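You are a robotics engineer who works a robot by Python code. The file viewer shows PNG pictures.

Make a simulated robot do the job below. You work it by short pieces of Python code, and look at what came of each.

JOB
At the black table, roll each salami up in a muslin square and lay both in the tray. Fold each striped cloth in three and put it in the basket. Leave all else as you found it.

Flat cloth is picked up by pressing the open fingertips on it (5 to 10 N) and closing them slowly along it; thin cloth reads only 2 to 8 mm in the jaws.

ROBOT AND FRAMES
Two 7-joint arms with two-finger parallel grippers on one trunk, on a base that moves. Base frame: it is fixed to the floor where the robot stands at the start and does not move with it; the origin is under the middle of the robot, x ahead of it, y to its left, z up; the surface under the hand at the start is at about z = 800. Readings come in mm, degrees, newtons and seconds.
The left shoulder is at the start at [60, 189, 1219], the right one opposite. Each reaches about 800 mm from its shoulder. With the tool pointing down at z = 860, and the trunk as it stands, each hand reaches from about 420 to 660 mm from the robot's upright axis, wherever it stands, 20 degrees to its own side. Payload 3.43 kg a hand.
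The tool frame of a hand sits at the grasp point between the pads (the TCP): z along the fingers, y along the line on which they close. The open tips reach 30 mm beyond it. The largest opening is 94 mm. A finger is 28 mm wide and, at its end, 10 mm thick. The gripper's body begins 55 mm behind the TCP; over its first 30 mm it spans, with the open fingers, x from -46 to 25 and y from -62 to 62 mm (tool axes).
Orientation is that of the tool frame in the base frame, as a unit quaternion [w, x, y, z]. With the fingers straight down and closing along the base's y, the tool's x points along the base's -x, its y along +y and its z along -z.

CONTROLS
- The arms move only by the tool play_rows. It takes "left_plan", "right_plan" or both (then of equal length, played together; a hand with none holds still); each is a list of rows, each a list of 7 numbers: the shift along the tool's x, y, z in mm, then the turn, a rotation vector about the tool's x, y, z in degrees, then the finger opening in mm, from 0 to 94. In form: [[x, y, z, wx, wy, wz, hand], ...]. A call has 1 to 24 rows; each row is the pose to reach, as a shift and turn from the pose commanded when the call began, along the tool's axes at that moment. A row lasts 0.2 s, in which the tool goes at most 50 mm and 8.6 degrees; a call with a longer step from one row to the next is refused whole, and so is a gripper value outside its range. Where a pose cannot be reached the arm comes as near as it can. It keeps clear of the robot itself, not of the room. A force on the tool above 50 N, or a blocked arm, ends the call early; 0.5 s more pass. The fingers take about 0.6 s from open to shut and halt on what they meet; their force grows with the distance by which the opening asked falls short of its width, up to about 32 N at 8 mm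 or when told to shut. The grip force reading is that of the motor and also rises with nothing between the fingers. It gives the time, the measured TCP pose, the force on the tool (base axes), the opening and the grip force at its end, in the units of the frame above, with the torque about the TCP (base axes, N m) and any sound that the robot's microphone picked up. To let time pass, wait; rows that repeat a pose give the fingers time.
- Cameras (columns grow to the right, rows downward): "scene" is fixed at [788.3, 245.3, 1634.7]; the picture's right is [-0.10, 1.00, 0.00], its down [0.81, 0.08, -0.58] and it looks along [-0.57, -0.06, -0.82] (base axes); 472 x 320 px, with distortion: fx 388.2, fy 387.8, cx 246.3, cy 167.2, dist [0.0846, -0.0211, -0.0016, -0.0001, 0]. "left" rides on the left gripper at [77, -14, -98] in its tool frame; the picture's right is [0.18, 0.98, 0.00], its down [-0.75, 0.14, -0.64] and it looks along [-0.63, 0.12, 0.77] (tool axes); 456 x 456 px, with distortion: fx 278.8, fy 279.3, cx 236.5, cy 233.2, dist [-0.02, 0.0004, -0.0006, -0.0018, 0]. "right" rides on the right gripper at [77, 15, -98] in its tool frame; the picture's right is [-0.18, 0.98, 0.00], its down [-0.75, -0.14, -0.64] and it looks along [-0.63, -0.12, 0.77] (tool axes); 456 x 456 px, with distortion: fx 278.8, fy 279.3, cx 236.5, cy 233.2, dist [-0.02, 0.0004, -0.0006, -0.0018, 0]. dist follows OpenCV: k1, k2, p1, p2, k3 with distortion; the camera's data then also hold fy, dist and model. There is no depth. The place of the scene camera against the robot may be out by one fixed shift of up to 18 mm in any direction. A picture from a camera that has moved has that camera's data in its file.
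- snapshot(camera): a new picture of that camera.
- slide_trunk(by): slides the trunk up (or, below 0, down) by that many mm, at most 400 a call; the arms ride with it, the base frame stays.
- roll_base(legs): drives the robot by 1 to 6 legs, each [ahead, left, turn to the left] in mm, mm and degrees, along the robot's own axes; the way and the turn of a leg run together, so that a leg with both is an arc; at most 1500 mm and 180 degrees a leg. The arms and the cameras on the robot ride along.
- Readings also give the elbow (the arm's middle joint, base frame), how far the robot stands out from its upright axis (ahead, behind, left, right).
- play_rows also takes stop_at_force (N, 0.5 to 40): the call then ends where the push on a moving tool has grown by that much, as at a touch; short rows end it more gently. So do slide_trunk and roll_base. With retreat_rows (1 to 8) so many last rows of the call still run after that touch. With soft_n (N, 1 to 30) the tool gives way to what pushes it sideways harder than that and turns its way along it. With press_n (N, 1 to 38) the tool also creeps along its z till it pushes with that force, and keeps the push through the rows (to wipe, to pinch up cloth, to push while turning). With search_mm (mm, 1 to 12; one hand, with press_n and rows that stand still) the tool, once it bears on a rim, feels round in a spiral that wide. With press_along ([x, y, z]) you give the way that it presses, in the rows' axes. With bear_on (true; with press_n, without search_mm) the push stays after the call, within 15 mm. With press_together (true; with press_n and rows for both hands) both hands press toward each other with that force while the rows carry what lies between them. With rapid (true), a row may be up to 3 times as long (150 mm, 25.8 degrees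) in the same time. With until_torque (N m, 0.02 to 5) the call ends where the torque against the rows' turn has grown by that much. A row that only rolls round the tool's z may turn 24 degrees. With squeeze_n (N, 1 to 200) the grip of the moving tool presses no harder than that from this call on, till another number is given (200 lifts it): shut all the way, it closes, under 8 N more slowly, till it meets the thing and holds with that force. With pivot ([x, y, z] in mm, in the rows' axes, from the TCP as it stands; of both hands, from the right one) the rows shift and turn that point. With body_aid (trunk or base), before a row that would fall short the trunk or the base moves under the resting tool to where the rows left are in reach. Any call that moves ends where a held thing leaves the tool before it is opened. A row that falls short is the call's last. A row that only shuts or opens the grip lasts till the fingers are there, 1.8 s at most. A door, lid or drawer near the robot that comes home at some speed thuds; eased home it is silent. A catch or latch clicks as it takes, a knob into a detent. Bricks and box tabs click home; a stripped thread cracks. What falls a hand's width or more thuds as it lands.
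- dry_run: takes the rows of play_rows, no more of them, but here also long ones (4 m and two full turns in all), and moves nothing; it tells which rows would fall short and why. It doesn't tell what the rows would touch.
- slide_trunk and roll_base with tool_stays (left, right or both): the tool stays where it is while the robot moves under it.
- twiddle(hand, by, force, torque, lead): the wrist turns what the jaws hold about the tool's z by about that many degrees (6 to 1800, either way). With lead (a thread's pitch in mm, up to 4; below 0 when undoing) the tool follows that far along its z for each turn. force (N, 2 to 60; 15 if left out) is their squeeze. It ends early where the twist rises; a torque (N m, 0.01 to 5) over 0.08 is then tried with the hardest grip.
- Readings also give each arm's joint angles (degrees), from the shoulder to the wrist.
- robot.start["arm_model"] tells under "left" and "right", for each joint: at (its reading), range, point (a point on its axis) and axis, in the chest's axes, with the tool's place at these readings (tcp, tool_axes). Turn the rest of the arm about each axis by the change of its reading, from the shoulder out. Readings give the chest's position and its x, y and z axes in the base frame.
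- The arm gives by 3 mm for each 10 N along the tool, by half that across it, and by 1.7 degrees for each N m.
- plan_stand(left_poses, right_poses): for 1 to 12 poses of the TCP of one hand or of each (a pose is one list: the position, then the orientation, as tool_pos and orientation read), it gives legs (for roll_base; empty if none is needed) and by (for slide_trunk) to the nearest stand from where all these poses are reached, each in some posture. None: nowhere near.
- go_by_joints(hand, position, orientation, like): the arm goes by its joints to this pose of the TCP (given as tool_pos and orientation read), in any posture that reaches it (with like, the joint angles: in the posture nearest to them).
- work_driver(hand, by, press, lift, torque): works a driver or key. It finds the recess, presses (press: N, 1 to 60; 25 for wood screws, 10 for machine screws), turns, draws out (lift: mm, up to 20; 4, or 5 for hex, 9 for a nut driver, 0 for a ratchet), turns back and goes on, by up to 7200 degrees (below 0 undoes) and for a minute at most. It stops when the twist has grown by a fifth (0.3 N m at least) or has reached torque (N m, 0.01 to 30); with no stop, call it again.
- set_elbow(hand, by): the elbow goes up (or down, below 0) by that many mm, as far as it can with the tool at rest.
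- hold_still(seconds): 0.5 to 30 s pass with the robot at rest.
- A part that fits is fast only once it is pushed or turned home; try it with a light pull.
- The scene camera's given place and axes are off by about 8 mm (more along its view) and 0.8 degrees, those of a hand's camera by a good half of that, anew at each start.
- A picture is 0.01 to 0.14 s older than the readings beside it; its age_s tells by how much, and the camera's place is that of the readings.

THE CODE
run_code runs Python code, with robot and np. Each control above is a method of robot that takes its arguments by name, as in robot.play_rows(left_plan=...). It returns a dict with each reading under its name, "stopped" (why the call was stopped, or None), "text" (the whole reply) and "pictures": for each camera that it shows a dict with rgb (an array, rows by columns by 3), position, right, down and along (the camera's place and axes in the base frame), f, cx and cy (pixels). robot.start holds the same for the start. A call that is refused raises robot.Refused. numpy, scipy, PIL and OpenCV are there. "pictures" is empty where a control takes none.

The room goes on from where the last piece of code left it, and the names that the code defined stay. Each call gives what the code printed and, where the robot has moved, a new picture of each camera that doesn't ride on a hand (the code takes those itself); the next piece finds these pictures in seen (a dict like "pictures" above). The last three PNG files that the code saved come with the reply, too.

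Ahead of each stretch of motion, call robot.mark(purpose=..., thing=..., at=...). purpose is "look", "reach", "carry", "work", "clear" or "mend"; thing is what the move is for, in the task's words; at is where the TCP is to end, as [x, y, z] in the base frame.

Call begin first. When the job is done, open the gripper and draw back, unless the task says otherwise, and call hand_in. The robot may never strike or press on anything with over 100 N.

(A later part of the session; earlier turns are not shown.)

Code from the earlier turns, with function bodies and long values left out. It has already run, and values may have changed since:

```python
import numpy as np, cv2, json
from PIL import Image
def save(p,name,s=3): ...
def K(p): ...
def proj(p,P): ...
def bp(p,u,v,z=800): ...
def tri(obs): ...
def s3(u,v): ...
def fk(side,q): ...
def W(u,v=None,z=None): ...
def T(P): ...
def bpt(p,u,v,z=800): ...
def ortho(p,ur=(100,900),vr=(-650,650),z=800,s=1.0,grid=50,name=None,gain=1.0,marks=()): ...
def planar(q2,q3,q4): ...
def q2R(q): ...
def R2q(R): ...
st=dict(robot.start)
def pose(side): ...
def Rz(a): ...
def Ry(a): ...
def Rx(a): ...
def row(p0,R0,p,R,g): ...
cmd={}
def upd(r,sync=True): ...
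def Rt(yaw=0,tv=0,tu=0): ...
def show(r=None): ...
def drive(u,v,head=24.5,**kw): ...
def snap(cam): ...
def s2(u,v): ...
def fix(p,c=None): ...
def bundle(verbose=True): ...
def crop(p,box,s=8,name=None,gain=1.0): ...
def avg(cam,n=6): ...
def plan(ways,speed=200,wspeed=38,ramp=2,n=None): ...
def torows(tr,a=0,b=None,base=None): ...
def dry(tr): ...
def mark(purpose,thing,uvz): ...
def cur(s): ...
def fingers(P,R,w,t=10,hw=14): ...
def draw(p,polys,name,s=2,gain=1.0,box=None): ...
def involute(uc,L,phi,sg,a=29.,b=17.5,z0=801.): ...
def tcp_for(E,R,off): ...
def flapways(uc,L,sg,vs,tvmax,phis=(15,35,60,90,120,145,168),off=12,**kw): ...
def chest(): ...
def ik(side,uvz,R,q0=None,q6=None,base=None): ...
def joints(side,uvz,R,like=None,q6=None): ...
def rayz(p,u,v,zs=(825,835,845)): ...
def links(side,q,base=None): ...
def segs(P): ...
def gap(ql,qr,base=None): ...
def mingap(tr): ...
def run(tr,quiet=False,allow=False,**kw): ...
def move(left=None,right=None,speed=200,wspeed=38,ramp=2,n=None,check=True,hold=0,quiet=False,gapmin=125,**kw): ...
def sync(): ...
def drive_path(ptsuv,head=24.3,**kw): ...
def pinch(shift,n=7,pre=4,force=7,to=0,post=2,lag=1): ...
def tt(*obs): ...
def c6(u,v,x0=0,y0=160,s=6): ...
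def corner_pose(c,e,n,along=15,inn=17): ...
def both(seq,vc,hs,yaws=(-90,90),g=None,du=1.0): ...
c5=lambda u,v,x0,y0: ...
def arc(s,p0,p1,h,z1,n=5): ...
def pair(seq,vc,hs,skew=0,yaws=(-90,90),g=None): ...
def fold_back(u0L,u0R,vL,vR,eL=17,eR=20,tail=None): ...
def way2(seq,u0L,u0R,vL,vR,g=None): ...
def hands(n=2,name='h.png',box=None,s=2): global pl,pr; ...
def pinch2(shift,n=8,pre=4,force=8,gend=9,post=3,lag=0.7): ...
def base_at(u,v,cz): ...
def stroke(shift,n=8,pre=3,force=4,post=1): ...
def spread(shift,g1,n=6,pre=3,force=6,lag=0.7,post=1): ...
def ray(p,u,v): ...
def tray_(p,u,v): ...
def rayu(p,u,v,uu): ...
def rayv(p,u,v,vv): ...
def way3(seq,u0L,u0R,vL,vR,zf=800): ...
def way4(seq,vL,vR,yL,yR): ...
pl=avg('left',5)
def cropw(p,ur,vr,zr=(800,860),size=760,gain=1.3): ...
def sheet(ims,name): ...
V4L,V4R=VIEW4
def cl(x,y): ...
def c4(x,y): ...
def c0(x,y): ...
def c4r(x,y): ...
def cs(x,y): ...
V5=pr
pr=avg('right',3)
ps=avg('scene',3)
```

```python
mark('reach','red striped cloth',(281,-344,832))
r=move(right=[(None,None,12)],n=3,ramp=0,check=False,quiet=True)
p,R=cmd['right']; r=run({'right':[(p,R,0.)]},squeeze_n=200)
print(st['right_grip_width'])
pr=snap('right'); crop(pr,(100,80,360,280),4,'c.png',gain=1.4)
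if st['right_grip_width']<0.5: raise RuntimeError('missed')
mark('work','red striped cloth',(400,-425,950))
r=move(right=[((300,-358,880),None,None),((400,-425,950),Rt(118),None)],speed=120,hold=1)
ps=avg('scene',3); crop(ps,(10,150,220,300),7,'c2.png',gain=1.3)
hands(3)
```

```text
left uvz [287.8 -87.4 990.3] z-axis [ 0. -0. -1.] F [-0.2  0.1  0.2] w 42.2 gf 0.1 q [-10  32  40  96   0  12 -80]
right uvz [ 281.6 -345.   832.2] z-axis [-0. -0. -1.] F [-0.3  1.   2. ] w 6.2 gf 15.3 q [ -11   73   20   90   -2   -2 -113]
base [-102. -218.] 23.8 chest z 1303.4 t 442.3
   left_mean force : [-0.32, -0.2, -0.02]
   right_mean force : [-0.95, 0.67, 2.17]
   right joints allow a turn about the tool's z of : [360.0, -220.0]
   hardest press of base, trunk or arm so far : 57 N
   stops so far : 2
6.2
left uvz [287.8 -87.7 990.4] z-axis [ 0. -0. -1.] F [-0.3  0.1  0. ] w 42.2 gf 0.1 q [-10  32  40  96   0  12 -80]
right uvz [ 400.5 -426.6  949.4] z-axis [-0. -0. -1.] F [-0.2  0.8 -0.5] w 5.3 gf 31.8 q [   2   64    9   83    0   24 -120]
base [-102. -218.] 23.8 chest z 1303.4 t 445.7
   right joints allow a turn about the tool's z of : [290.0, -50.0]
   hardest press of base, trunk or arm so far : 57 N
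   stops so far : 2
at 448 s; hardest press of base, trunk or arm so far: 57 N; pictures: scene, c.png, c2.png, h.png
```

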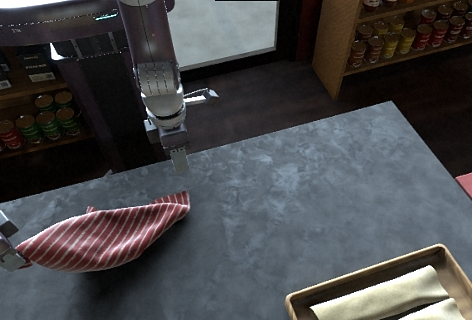

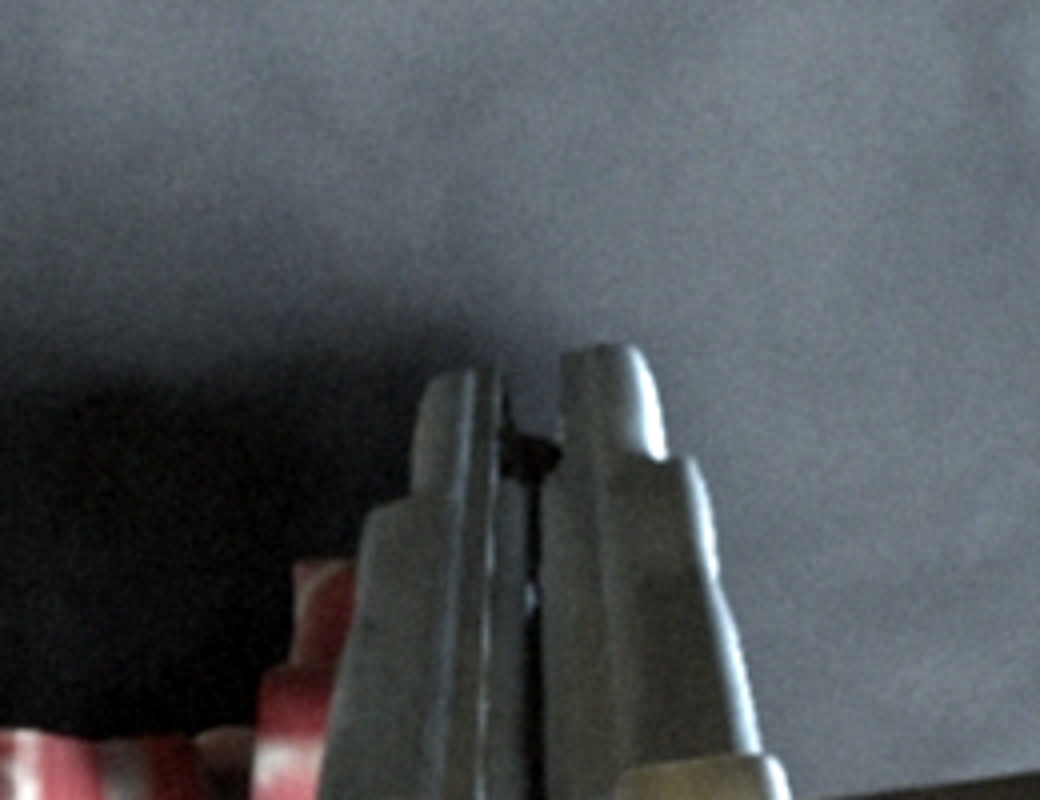

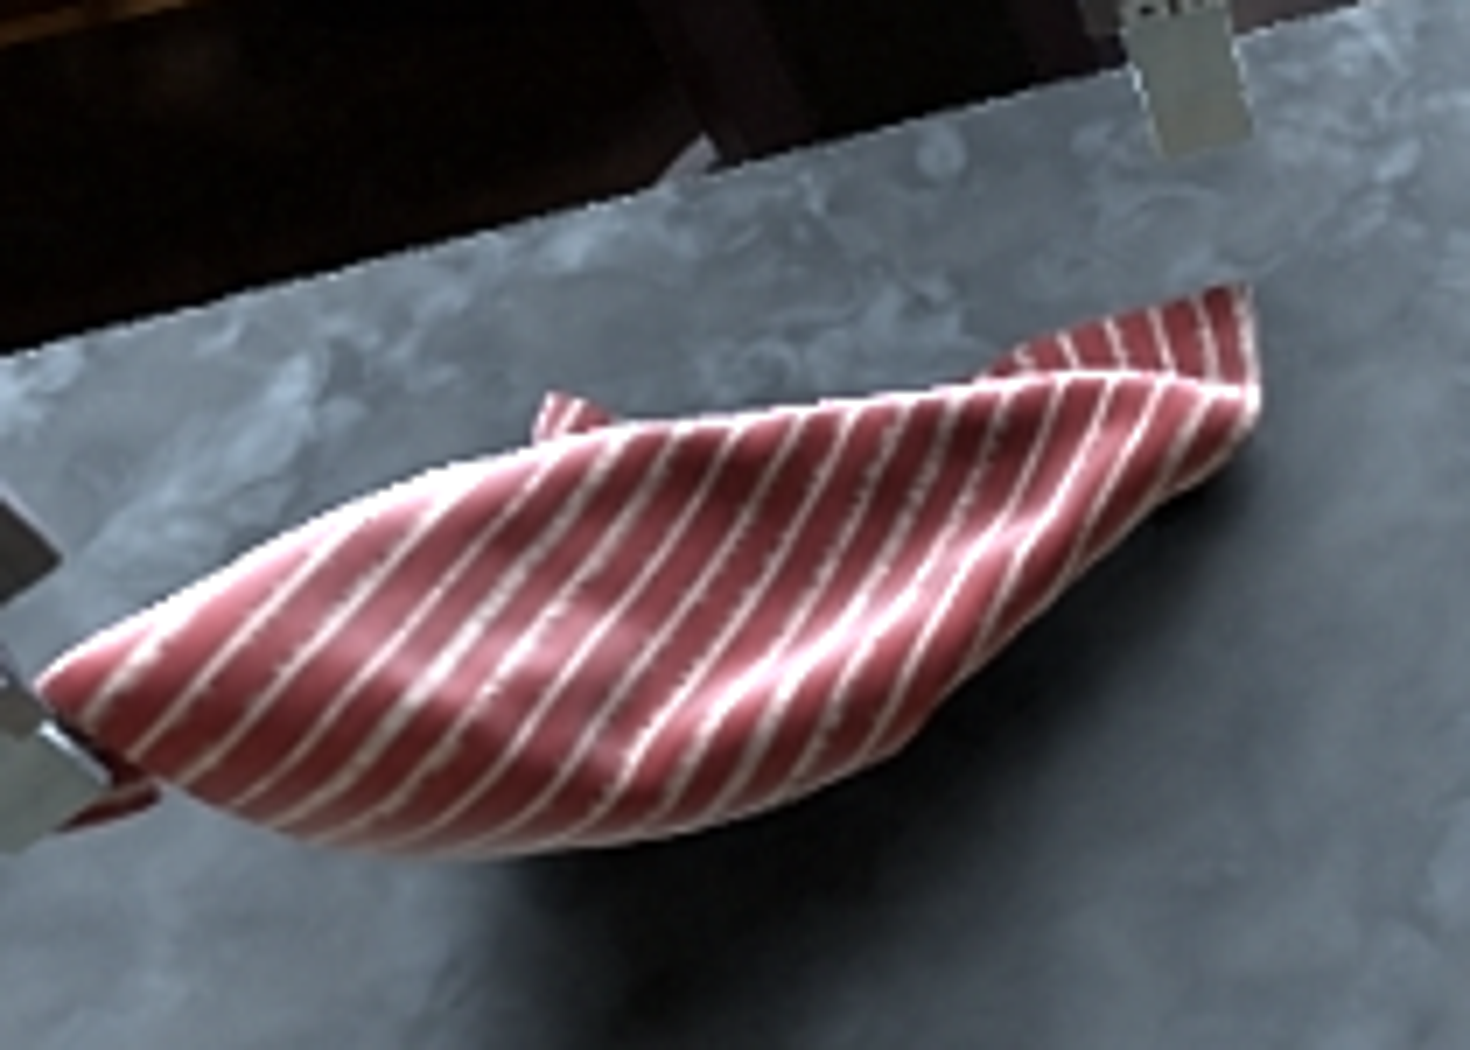

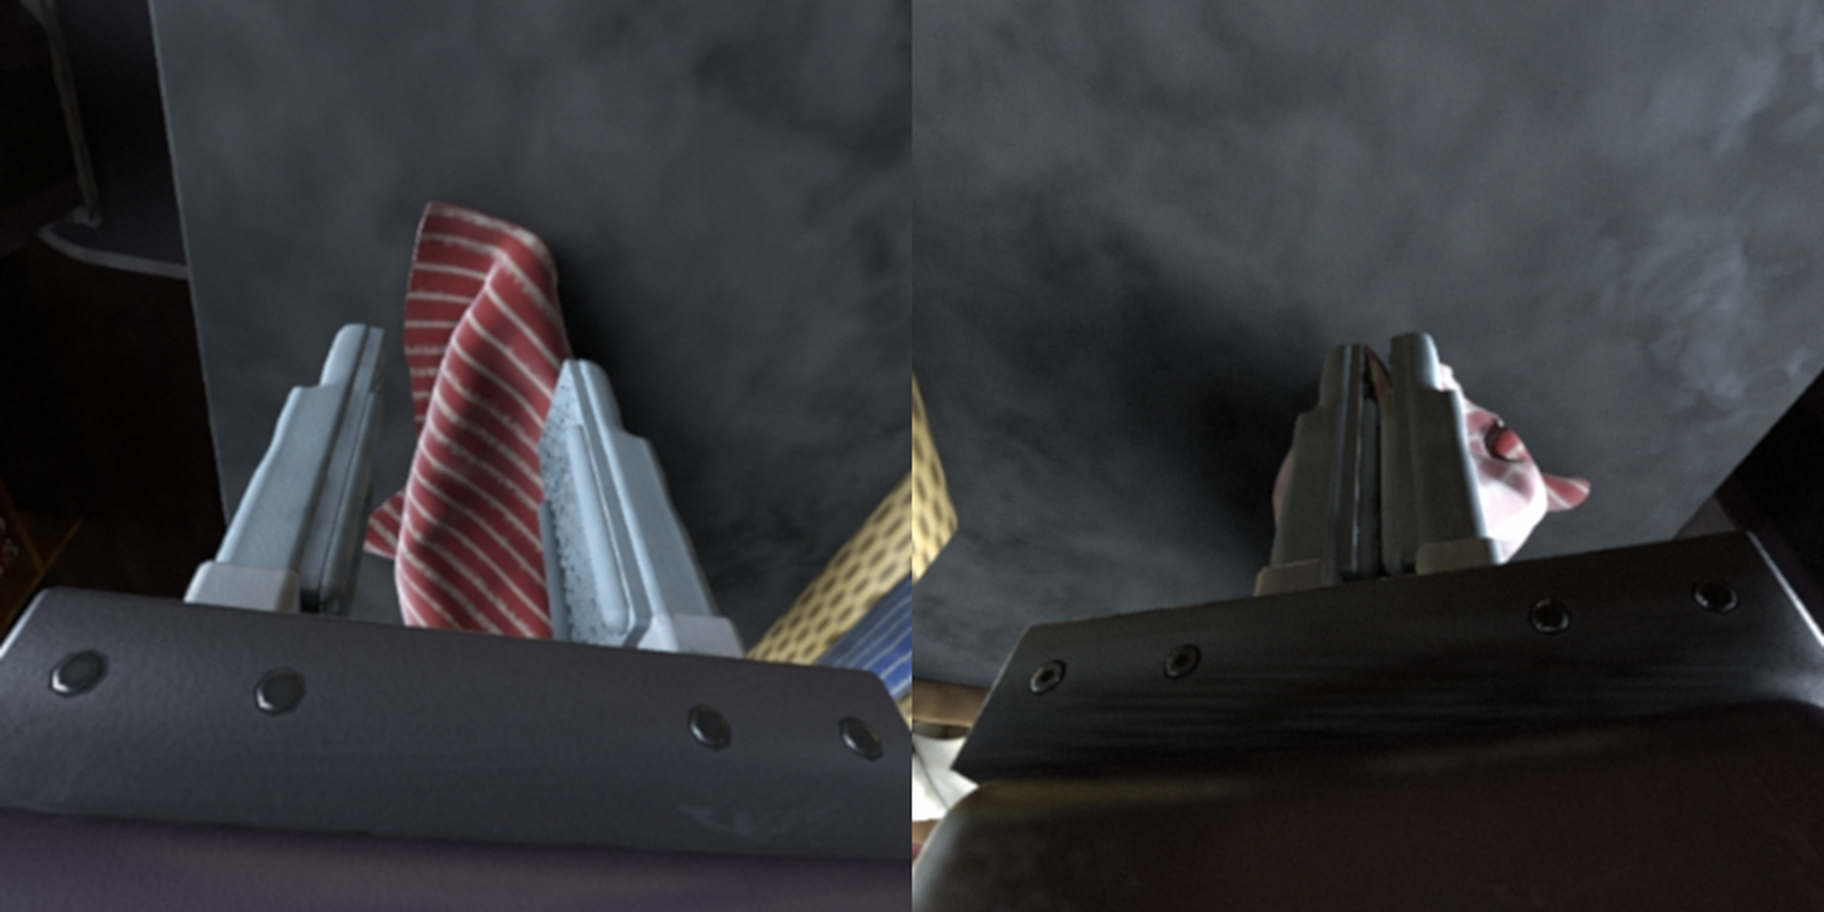

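```python
print(rayz(pl,*s2(364,548),(803,)),rayz(pr,*s2(1590-912,485),(799,)),rayz(ps,10+550/7,150+392/7,(802,)))
a=ortho(fix(pl),(190,400),(-380,-180),803,4,10,gain=1.3); b=ortho(fix(pr),(190,400),(-380,-180),799,4,10,gain=1.3)
Image.fromarray(np.hstack([a,b])).save('o_h.png')
for yw in(-120,-90,-45,0):
    ql,el=ik('left',(265,-290,835),Rt(yw),st['left_joint angles']); print(yw,np.round(ql),round(el,1),gap(ql,np.array(st['right_joint angles'])))
```

```text
[[249.3, -334.8]] [[239.8, -325.5]] [[229.2, -320.8]]
-120 [-40.  71.  30.  65.   0.  15. -80.] 0.0 (np.float64(192.8), array([ 265., -290.,  951.]), array([ 400., -428.,  950.]))
-90 [-40.  71.  30.  65.   0.  15. -50.] 0.0 (np.float64(192.8), array([ 265., -290.,  951.]), array([ 400., -428.,  950.]))
-45 [-40.  71.  30.  65.   0.  15.  -5.] 0.0 (np.float64(192.8), array([ 265., -290.,  951.]), array([ 400., -428.,  950.]))
0 [-40.  71.  30.  65.   0.  15.  40.] 0.0 (np.float64(192.8), array([ 265., -290.,  951.]), array([ 400., -428.,  950.]))
at 448 s; hardest press of base, trunk or arm so far: 57 N; pictures: o_h.png
```

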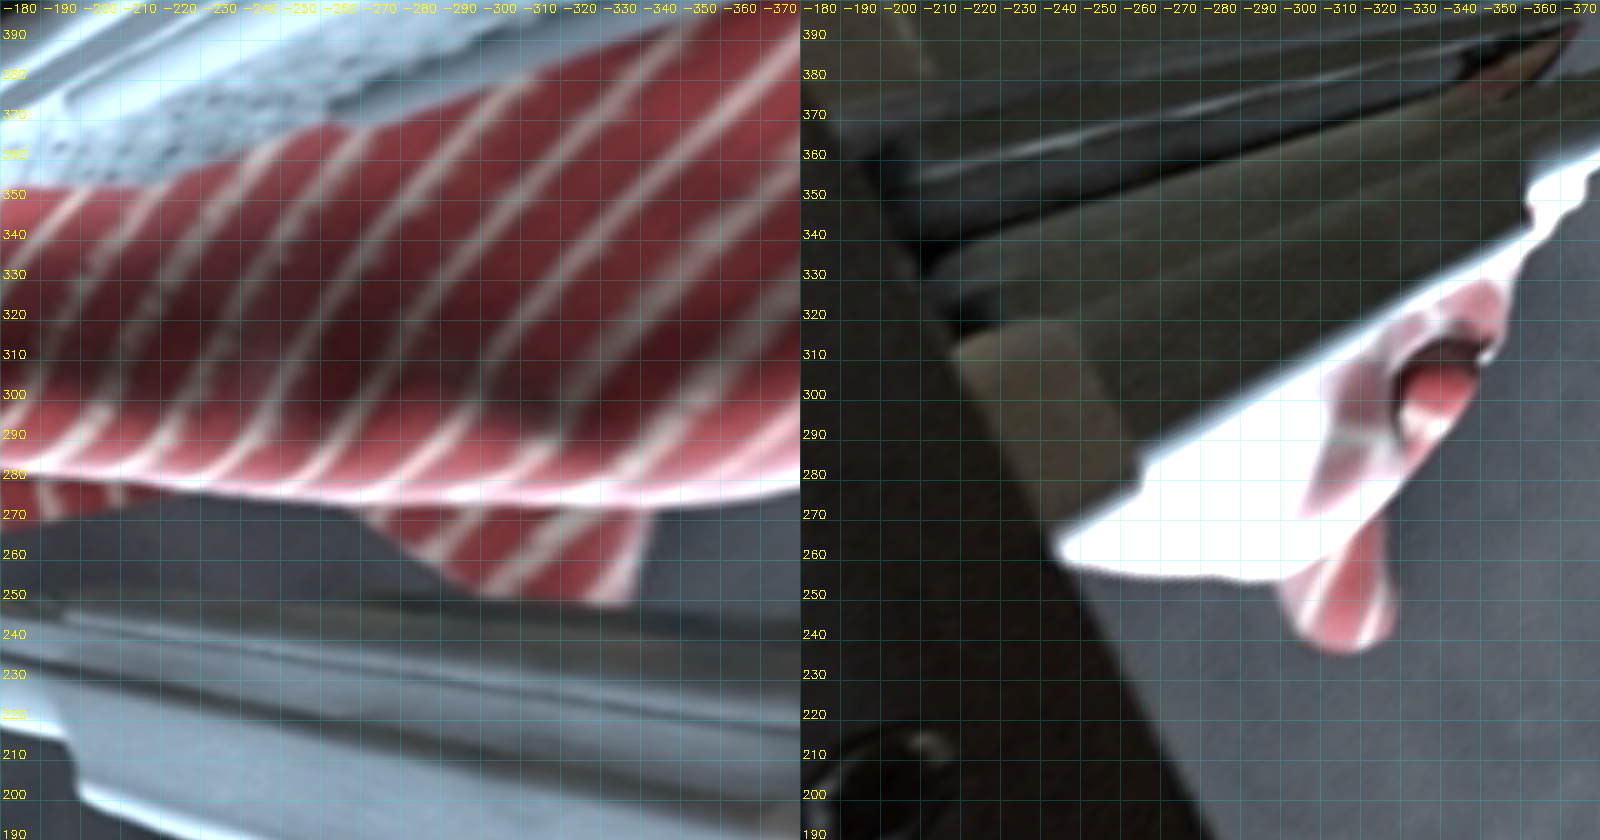

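```python
print(tt((pl,*s2(364,548)),(pr,*s2(1590-912,485)),(ps,10+550/7,150+392/7)))
V6=(pl,pr,ps)
mark('reach','red striped cloth',(238,-300,915))
r=move(left=[((250,-200,985),Rt(-55),42),((236,-296,918),Rt(-15),42)],speed=150)
pl=avg('left',4); save(pl,'l.png',3); ortho(fix(pl),(200,360),(-400,-220),803,5,10,'o_h.png',gain=1.3); print(T(pl['position']))
```

```text
(array([ 243.7, -324.7,  809.5]), [array([-4.1, -1.7]), array([-0.7,  5.8]), array([-2.2,  3.8])])
left uvz [ 236.7 -296.6  917.8] z-axis [ 0.  0. -1.] F [-0.3  0.3 -0.1] w 42.2 gf 0.0 q [-43  51  36  78   0  15  29]
right uvz [ 400.6 -427.5  949.2] z-axis [-0.  0. -1.] F [-0.5  0.6 -0.6] w 5.3 gf 31.8 q [   2   64    9   83    0   24 -121]
base [-102. -218.] 23.8 chest z 1303.6 t 451.9
   left joints allow a turn about the tool's z of : [200.0, -140.0]
   hardest press of base, trunk or arm so far : 57 N
   stops so far : 2
[ 158.39702112 -290.10693494 1016.        ]
at 453 s; hardest press of base, trunk or arm so far: 57 N; pictures: scene, l.png, o_h.png
```

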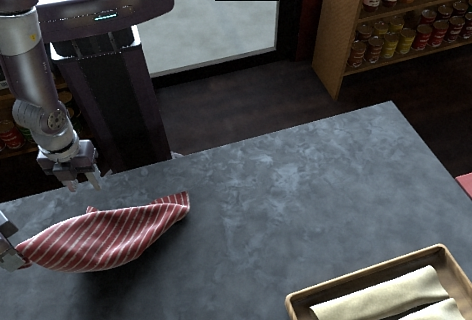

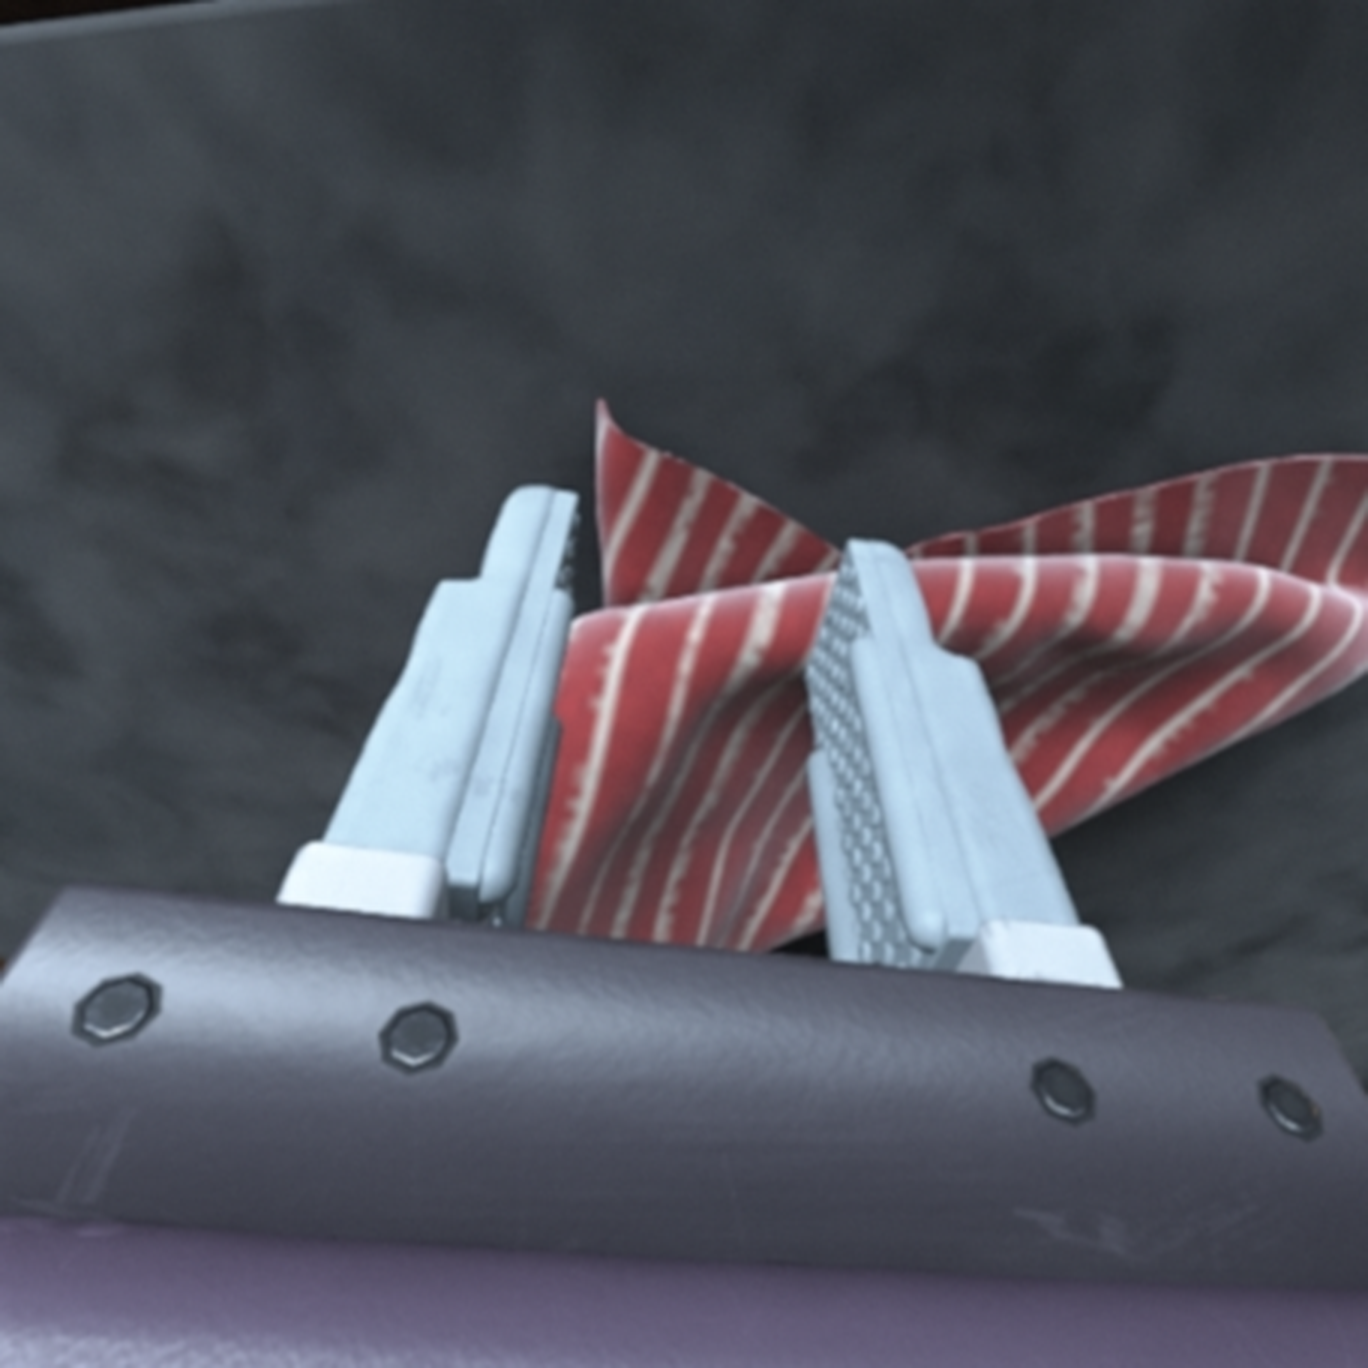

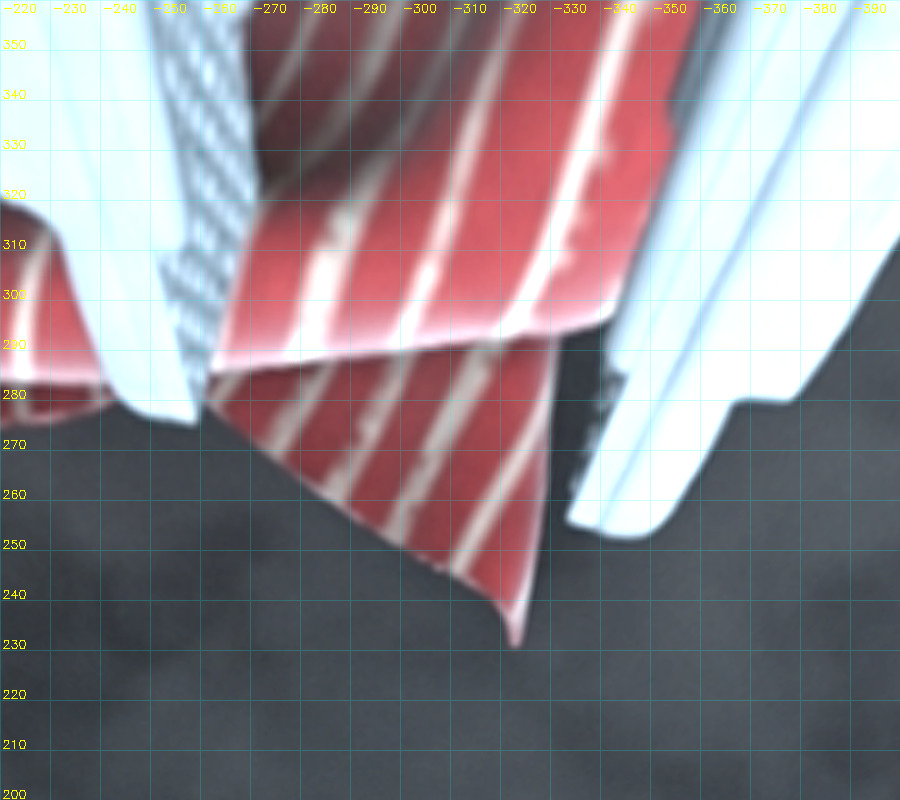

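```python
mark('reach','red striped cloth',(251,-318,836))
r=move(left=[((244,-314,875),Rt(-12),38),((251,-318,836),Rt(-12),37)],speed=90,quiet=True)
p1=snap('left')
r=pinch2({'left':(0,1,0)},n=7,pre=3,force=7,post=3)
pl=snap('left')
sheet([crop(p1,(130,100,340,290),4,gain=1.3),crop(pl,(130,100,340,290),4,gain=1.3)],'h.png')
```

```text
gap 186.2
left uvz [ 252.2 -318.1  832.4] z-axis [ 0.  0. -1.] F [-0.4 -0.2  5.7] w 2.5 gf 32.0 q [-44  72  30  61   0  17  32]
right uvz [ 400.6 -427.5  949.2] z-axis [-0.  0. -1.] F [-0.6  0.6 -0.3] w 5.6 gf 31.7 q [   2   64    9   83    0   24 -121]
base [-102. -218.] 23.8 chest z 1303.6 t 458.7
   left_mean force : [-0.25, -0.31, 6.93]
   right_mean force : [-0.77, 0.33, -0.29]
   left joints allow a turn about the tool's z of : [200.0, -140.0]
   hardest press of base, trunk or arm so far : 57 N
   stops so far : 2
at 459 s; hardest press of base, trunk or arm so far: 57 N; pictures: scene, h.png
```

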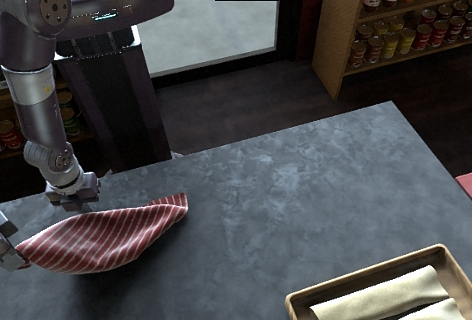

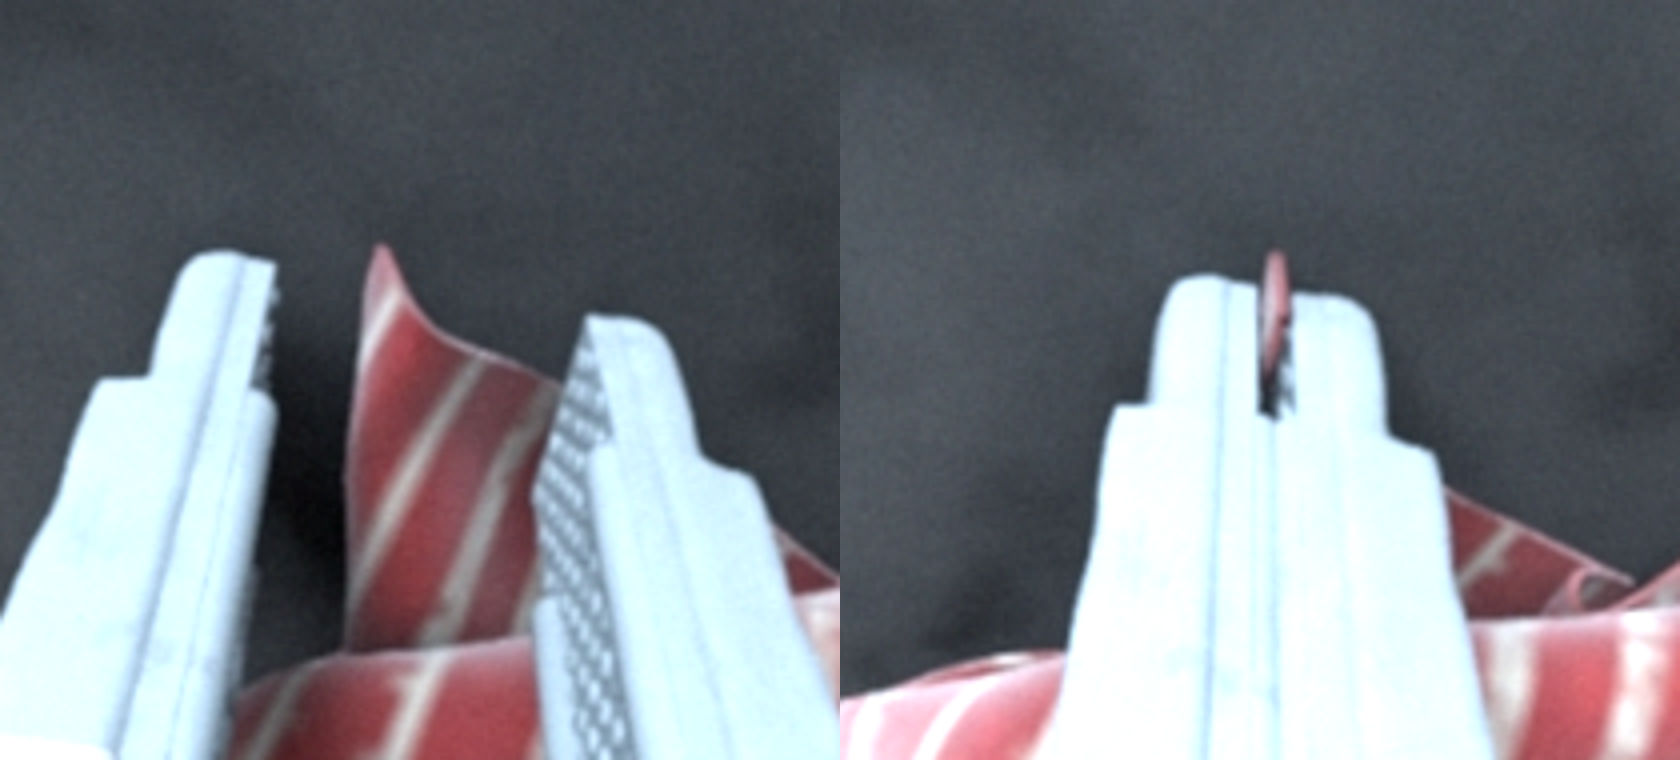

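```python
L=[((222,-278,895),Rt(-30),None),((236,-175,1040),Rt(-70),None),((262,-92,1172),Rt(-92),None)]
R_=[((388,-417,985),Rt(112),None),((335,-388,1080),Rt(100),None),((266,-356,1168),Rt(90),None)]
mark('work','red striped cloth',L[-1][0])
r=move(left=L,right=R_,speed=150,hold=3)
ps=avg('scene',3); crop(ps,(0,20,230,260),4,'c.png',gain=1.4)
hands(2)
```

```text
left uvz [ 261.5  -90.7 1170.7] z-axis [ 0. -0. -1.] F [0. 0. 0.] w 2.5 gf 31.3 q [-11   4  29 112   0  35 -80]
right uvz [ 267.  -357.5 1167.3] z-axis [-0. -0. -1.] F [-1.   0.5 -0.6] w 5.3 gf 31.7 q [ -9  16  10 122   0  32 -81]
base [-102. -218.] 23.8 chest z 1303.3 t 464.1
   left_mean force : [-0.3, 0.16, 0.07]
   right_mean force : [-1.07, 0.3, -0.59]
   left joints allow a turn about the tool's z of : [90.0, -250.0]
   right joints allow a turn about the tool's z of : [250.0, -90.0]
   hardest press of base, trunk or arm so far : 57 N
   stops so far : 2
at 466 s; hardest press of base, trunk or arm so far: 57 N; pictures: scene, c.png, h.png
```

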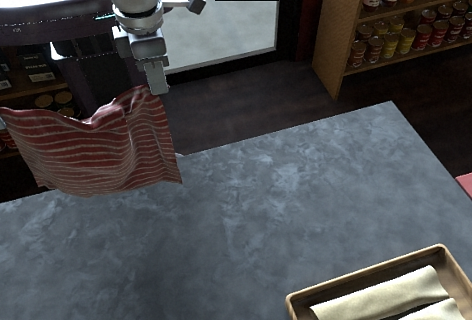

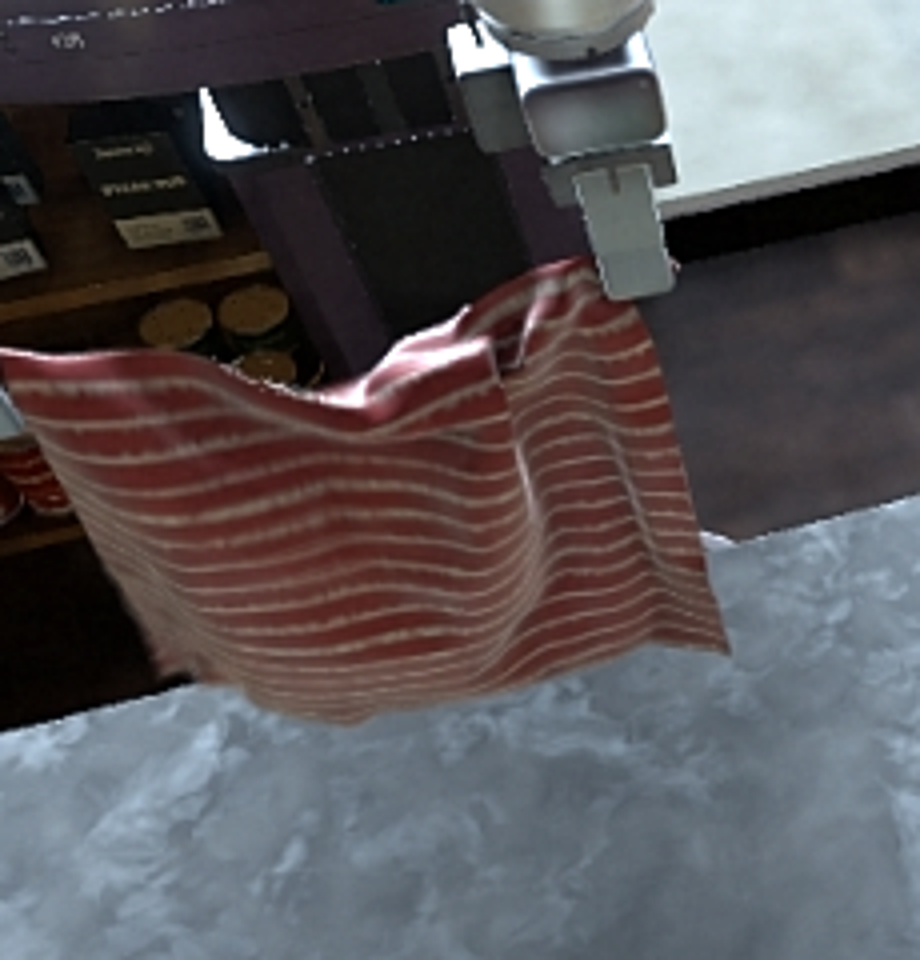

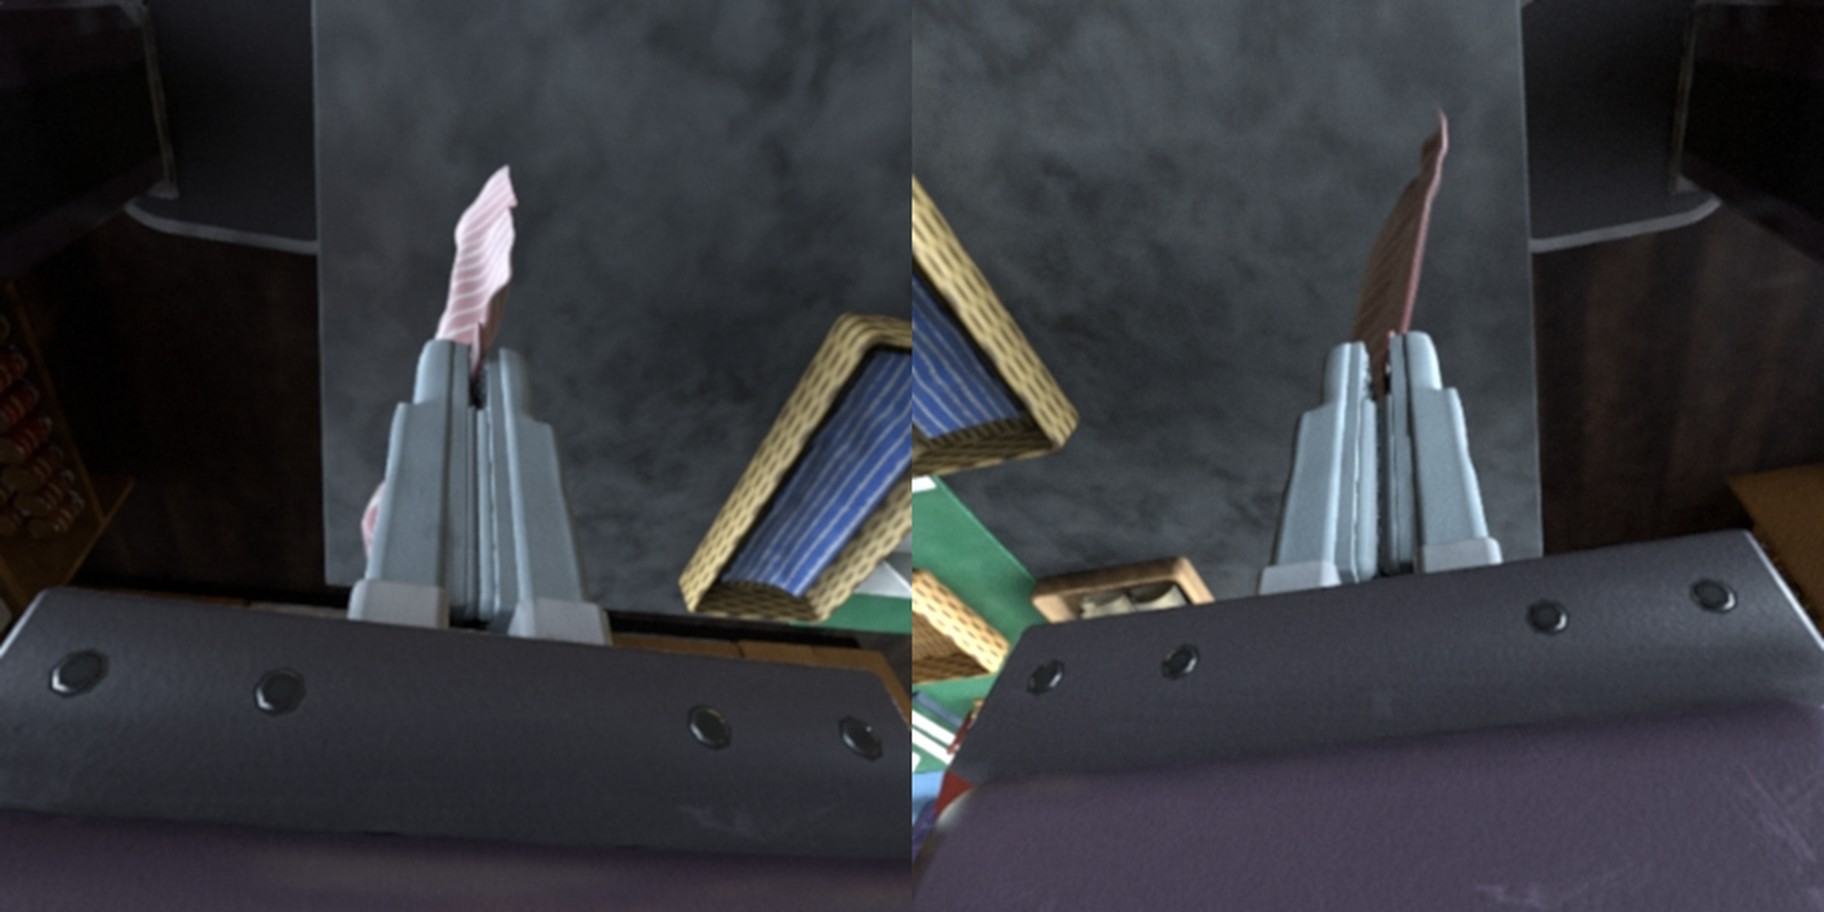

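```python
mark('work','red striped cloth',(262,-70,1172))
r=move(left=[((262,-62,1172),None,None)],right=[((266,-386,1168),None,None)],speed=20,ramp=0,stop_at_force=1.2)
print(r['stopped']); sync(); print(cur('left')[1]-cur('right')[1])
ps=avg('scene',3); crop(ps,(0,20,230,260),4,'c.png',gain=1.4)
hands(2)
```

```text
STOPPED: stopped in row 8 (left hand): the force on the tool changed by as much as was asked; the commanded pose now lies on the row's line, as far along as the tool got
left uvz [ 262.2  -62.1 1171. ] z-axis [ 0. -0. -1.] F [-0.3 -1.  -0.3] w 2.5 gf 31.9 q [ -6   3  29 113   0  35 -86]
right uvz [ 267.9 -385.8 1167.9] z-axis [-0. -0. -1.] F [-1.   1.5 -1.2] w 5.3 gf 32.1 q [ -4  16  10 123   0  32 -86]
base [-102. -218.] 23.8 chest z 1303.3 t 469.0
   left joints allow a turn about the tool's z of : [80.0, -250.0]
   right joints allow a turn about the tool's z of : [260.0, -80.0]
   hardest press of base, trunk or arm so far : 57 N
   stops so far : 2
   stopped in row 8 (left hand) : the force on the tool changed by as much as was asked; the commanded pose now lies on the row's line, as far along as the tool got
stopped in row 8 (left hand): the force on the tool changed by as much as was asked; the commanded pose now lies on the row's line, as far along as the tool got
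323.71648370941614
at 471 s; hardest press of base, trunk or arm so far: 57 N; pictures: scene, c.png, h.png
```

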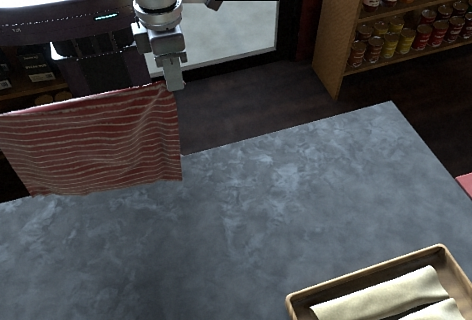

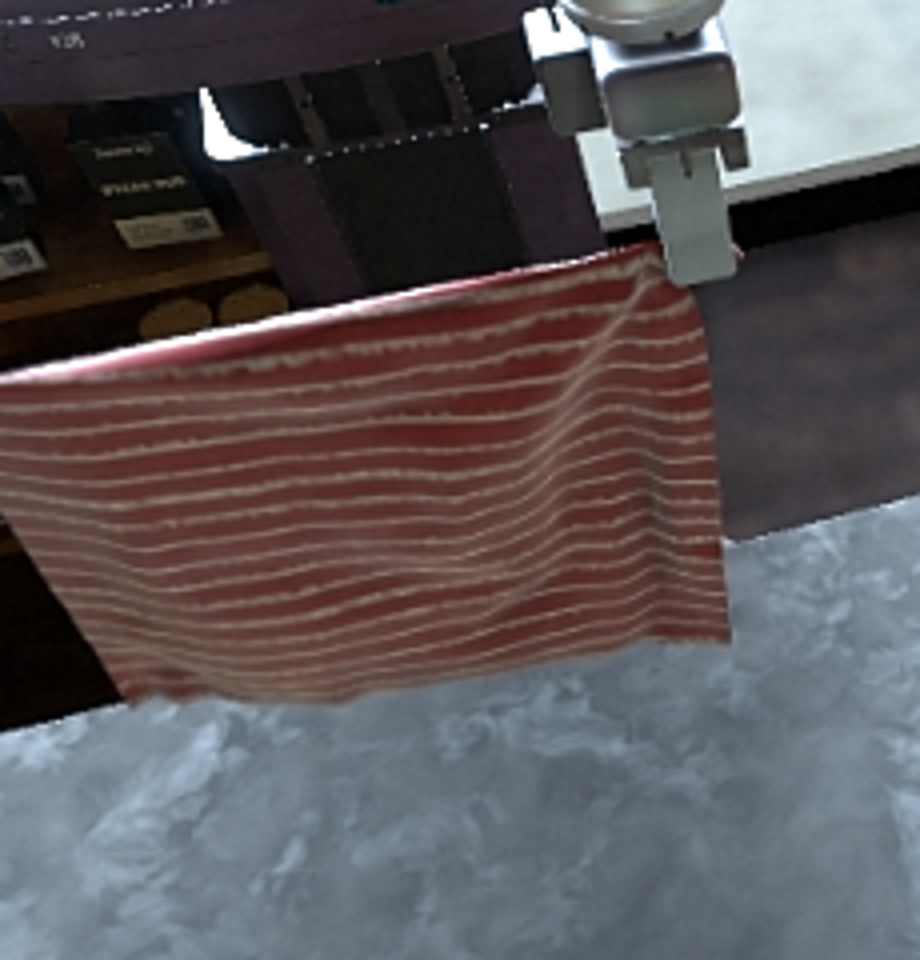

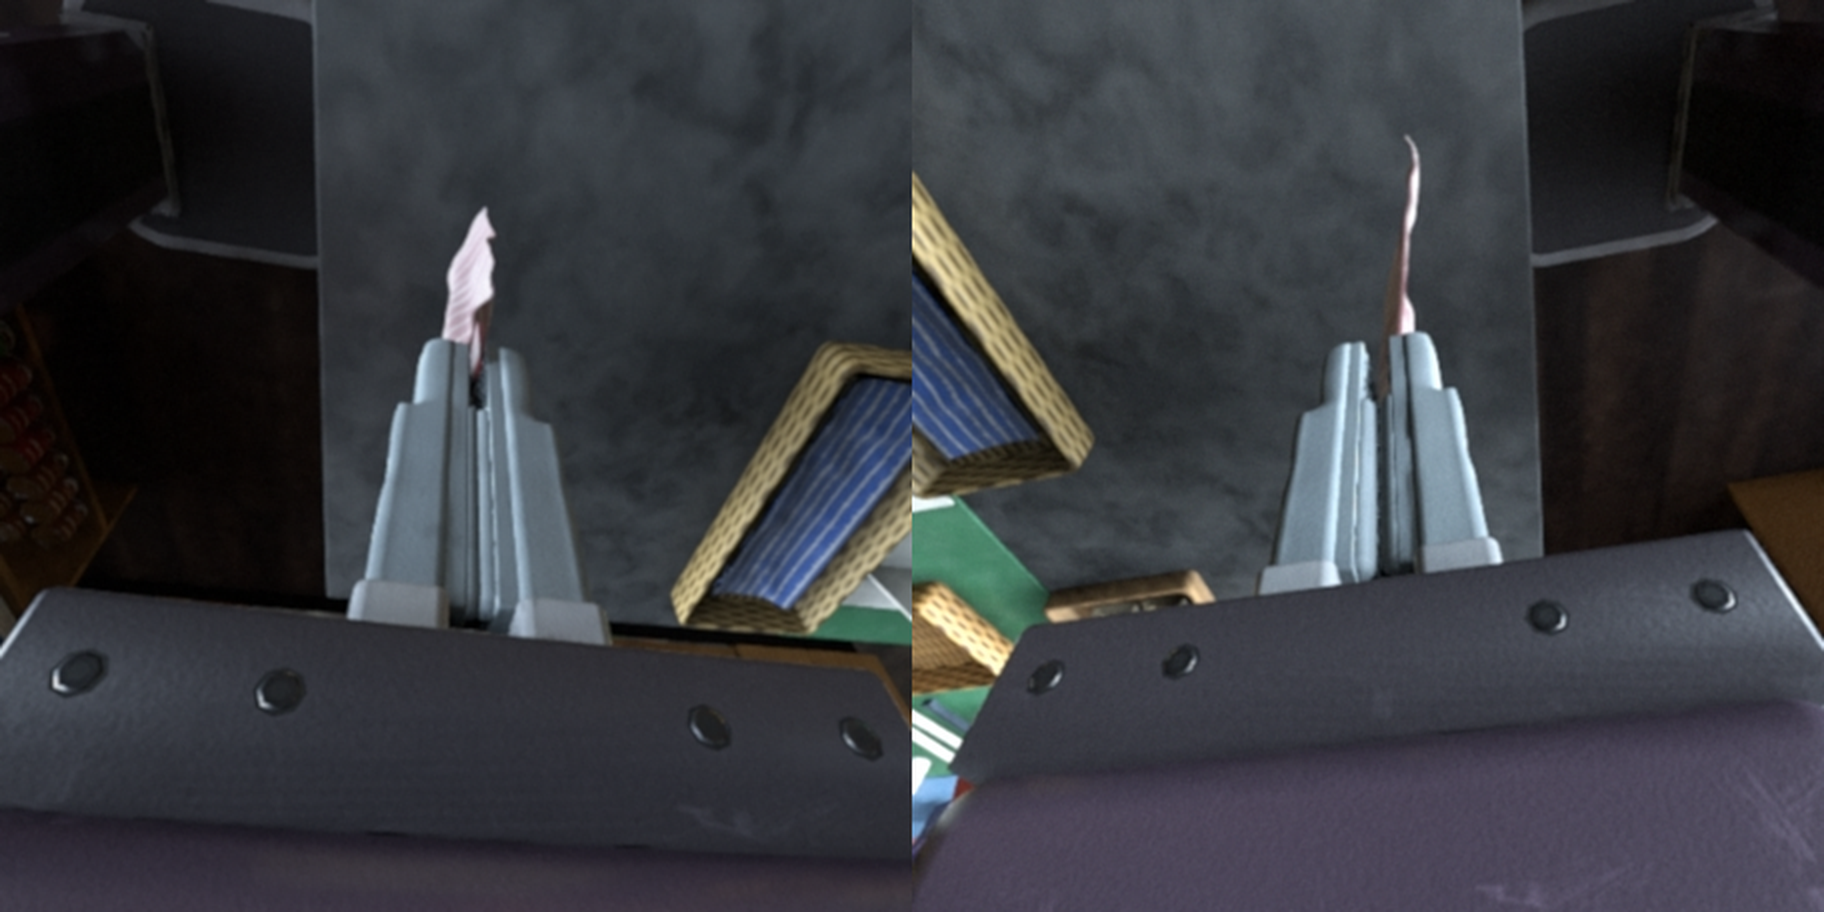

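```python
print(tt((ps,730/4-.4,20+643/4-.4),(pl,*s2(486,208))))
print(tt((ps,132/4-.4,20+707/4-.4),(pr,*s2(1406-912,135))))
vc=(cur('left')[1]+cur('right')[1])/2
seq=[(235,1140,0),(190,1136,0),(204,1116,0),(264,1072,0),(372,975,2),(460,886,7),(516,814,12)]
L,R_=way4(seq,vc+161,vc-161,-92,90)
tr=plan({'left':L,'right':R_},150); print(dry(tr)); g,q=mingap(tr); print(g,q)
```

```text
(array([273.9, -89.7, 866. ]), [array([0.5, 0.1]), array([-0.4,  0.9])])
(array([ 248.1, -403.1,  913.4]), [array([-1.8,  1.7]), array([3. , 3.3])])
every row is in reach
[322.  322.1 322.1 322.1 322.1 322.1 322.1 322.1 322.1 322.1 322.1] {'left': array([ -3.37984734,  92.87679199,  10.00166525,  35.85909398,
        -1.39691965,  29.24544582, -87.12223767]), 'right': array([ -2.84199746, 100.124158  ,  -2.6255168 ,  40.56593221,
        -1.22165775,  29.90279035, -86.50450853])}
at 473 s; hardest press of base, trunk or arm so far: 57 N; pictures: scene
```

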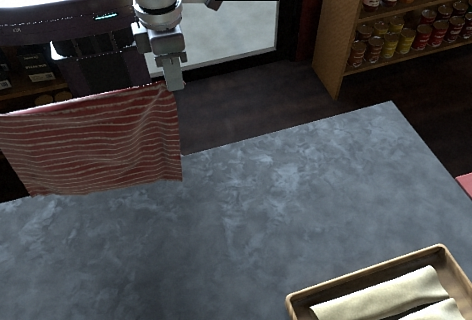

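```python
seqL=[(232,1126,0),(192,1100,0),(206,1078,0),(266,1036,0),(374,942,2),(454,866,6),(500,812,10)]
off=[(0,-22),(0,-35),(0,-35),(-3,-33),(-10,-26),(-20,-14),(-30,0)]
seqR=[(u+a,z+b,t) for (u,z,t),(a,b) in zip(seqL,off)]
L,_=way4(seqL,vc+159.5,vc-159.5,-92,90); _,R_=way4(seqR,vc+159.5,vc-159.5,-92,90)
mark('work','red striped cloth',L[-1][0])
r=move(left=L,right=R_,speed=150)
ps=avg('scene',3); crop(ps,(0,130,250,320),5,'c.png',gain=1.2)
ortho(fix(ps),(140,560),(-440,0),802,2.2,25,'o_scene.png')
hands(2)
```

```text
left uvz [490.6 -63.9 842.6] z-axis [ 0.17  0.   -0.99] F [-0.7 -0.5  0.4] w 2.5 gf 31.6 q [ -4  88  15  38  -2  28 -86]
right uvz [ 466.5 -382.6  839.2] z-axis [ 0.17  0.   -0.98] F [-0.8  1.2 -0.5] w 5.3 gf 31.6 q [ -3  87   8  55  -1  19 -86]
base [-102. -218.] 23.8 chest z 1303.3 t 478.5
   left joints allow a turn about the tool's z of : [80.0, -250.0]
   right joints allow a turn about the tool's z of : [260.0, -80.0]
   hardest press of base, trunk or arm so far : 57 N
   stops so far : 2
at 481 s; hardest press of base, trunk or arm so far: 57 N; pictures: scene, c.png, o_scene.png, h.png
```

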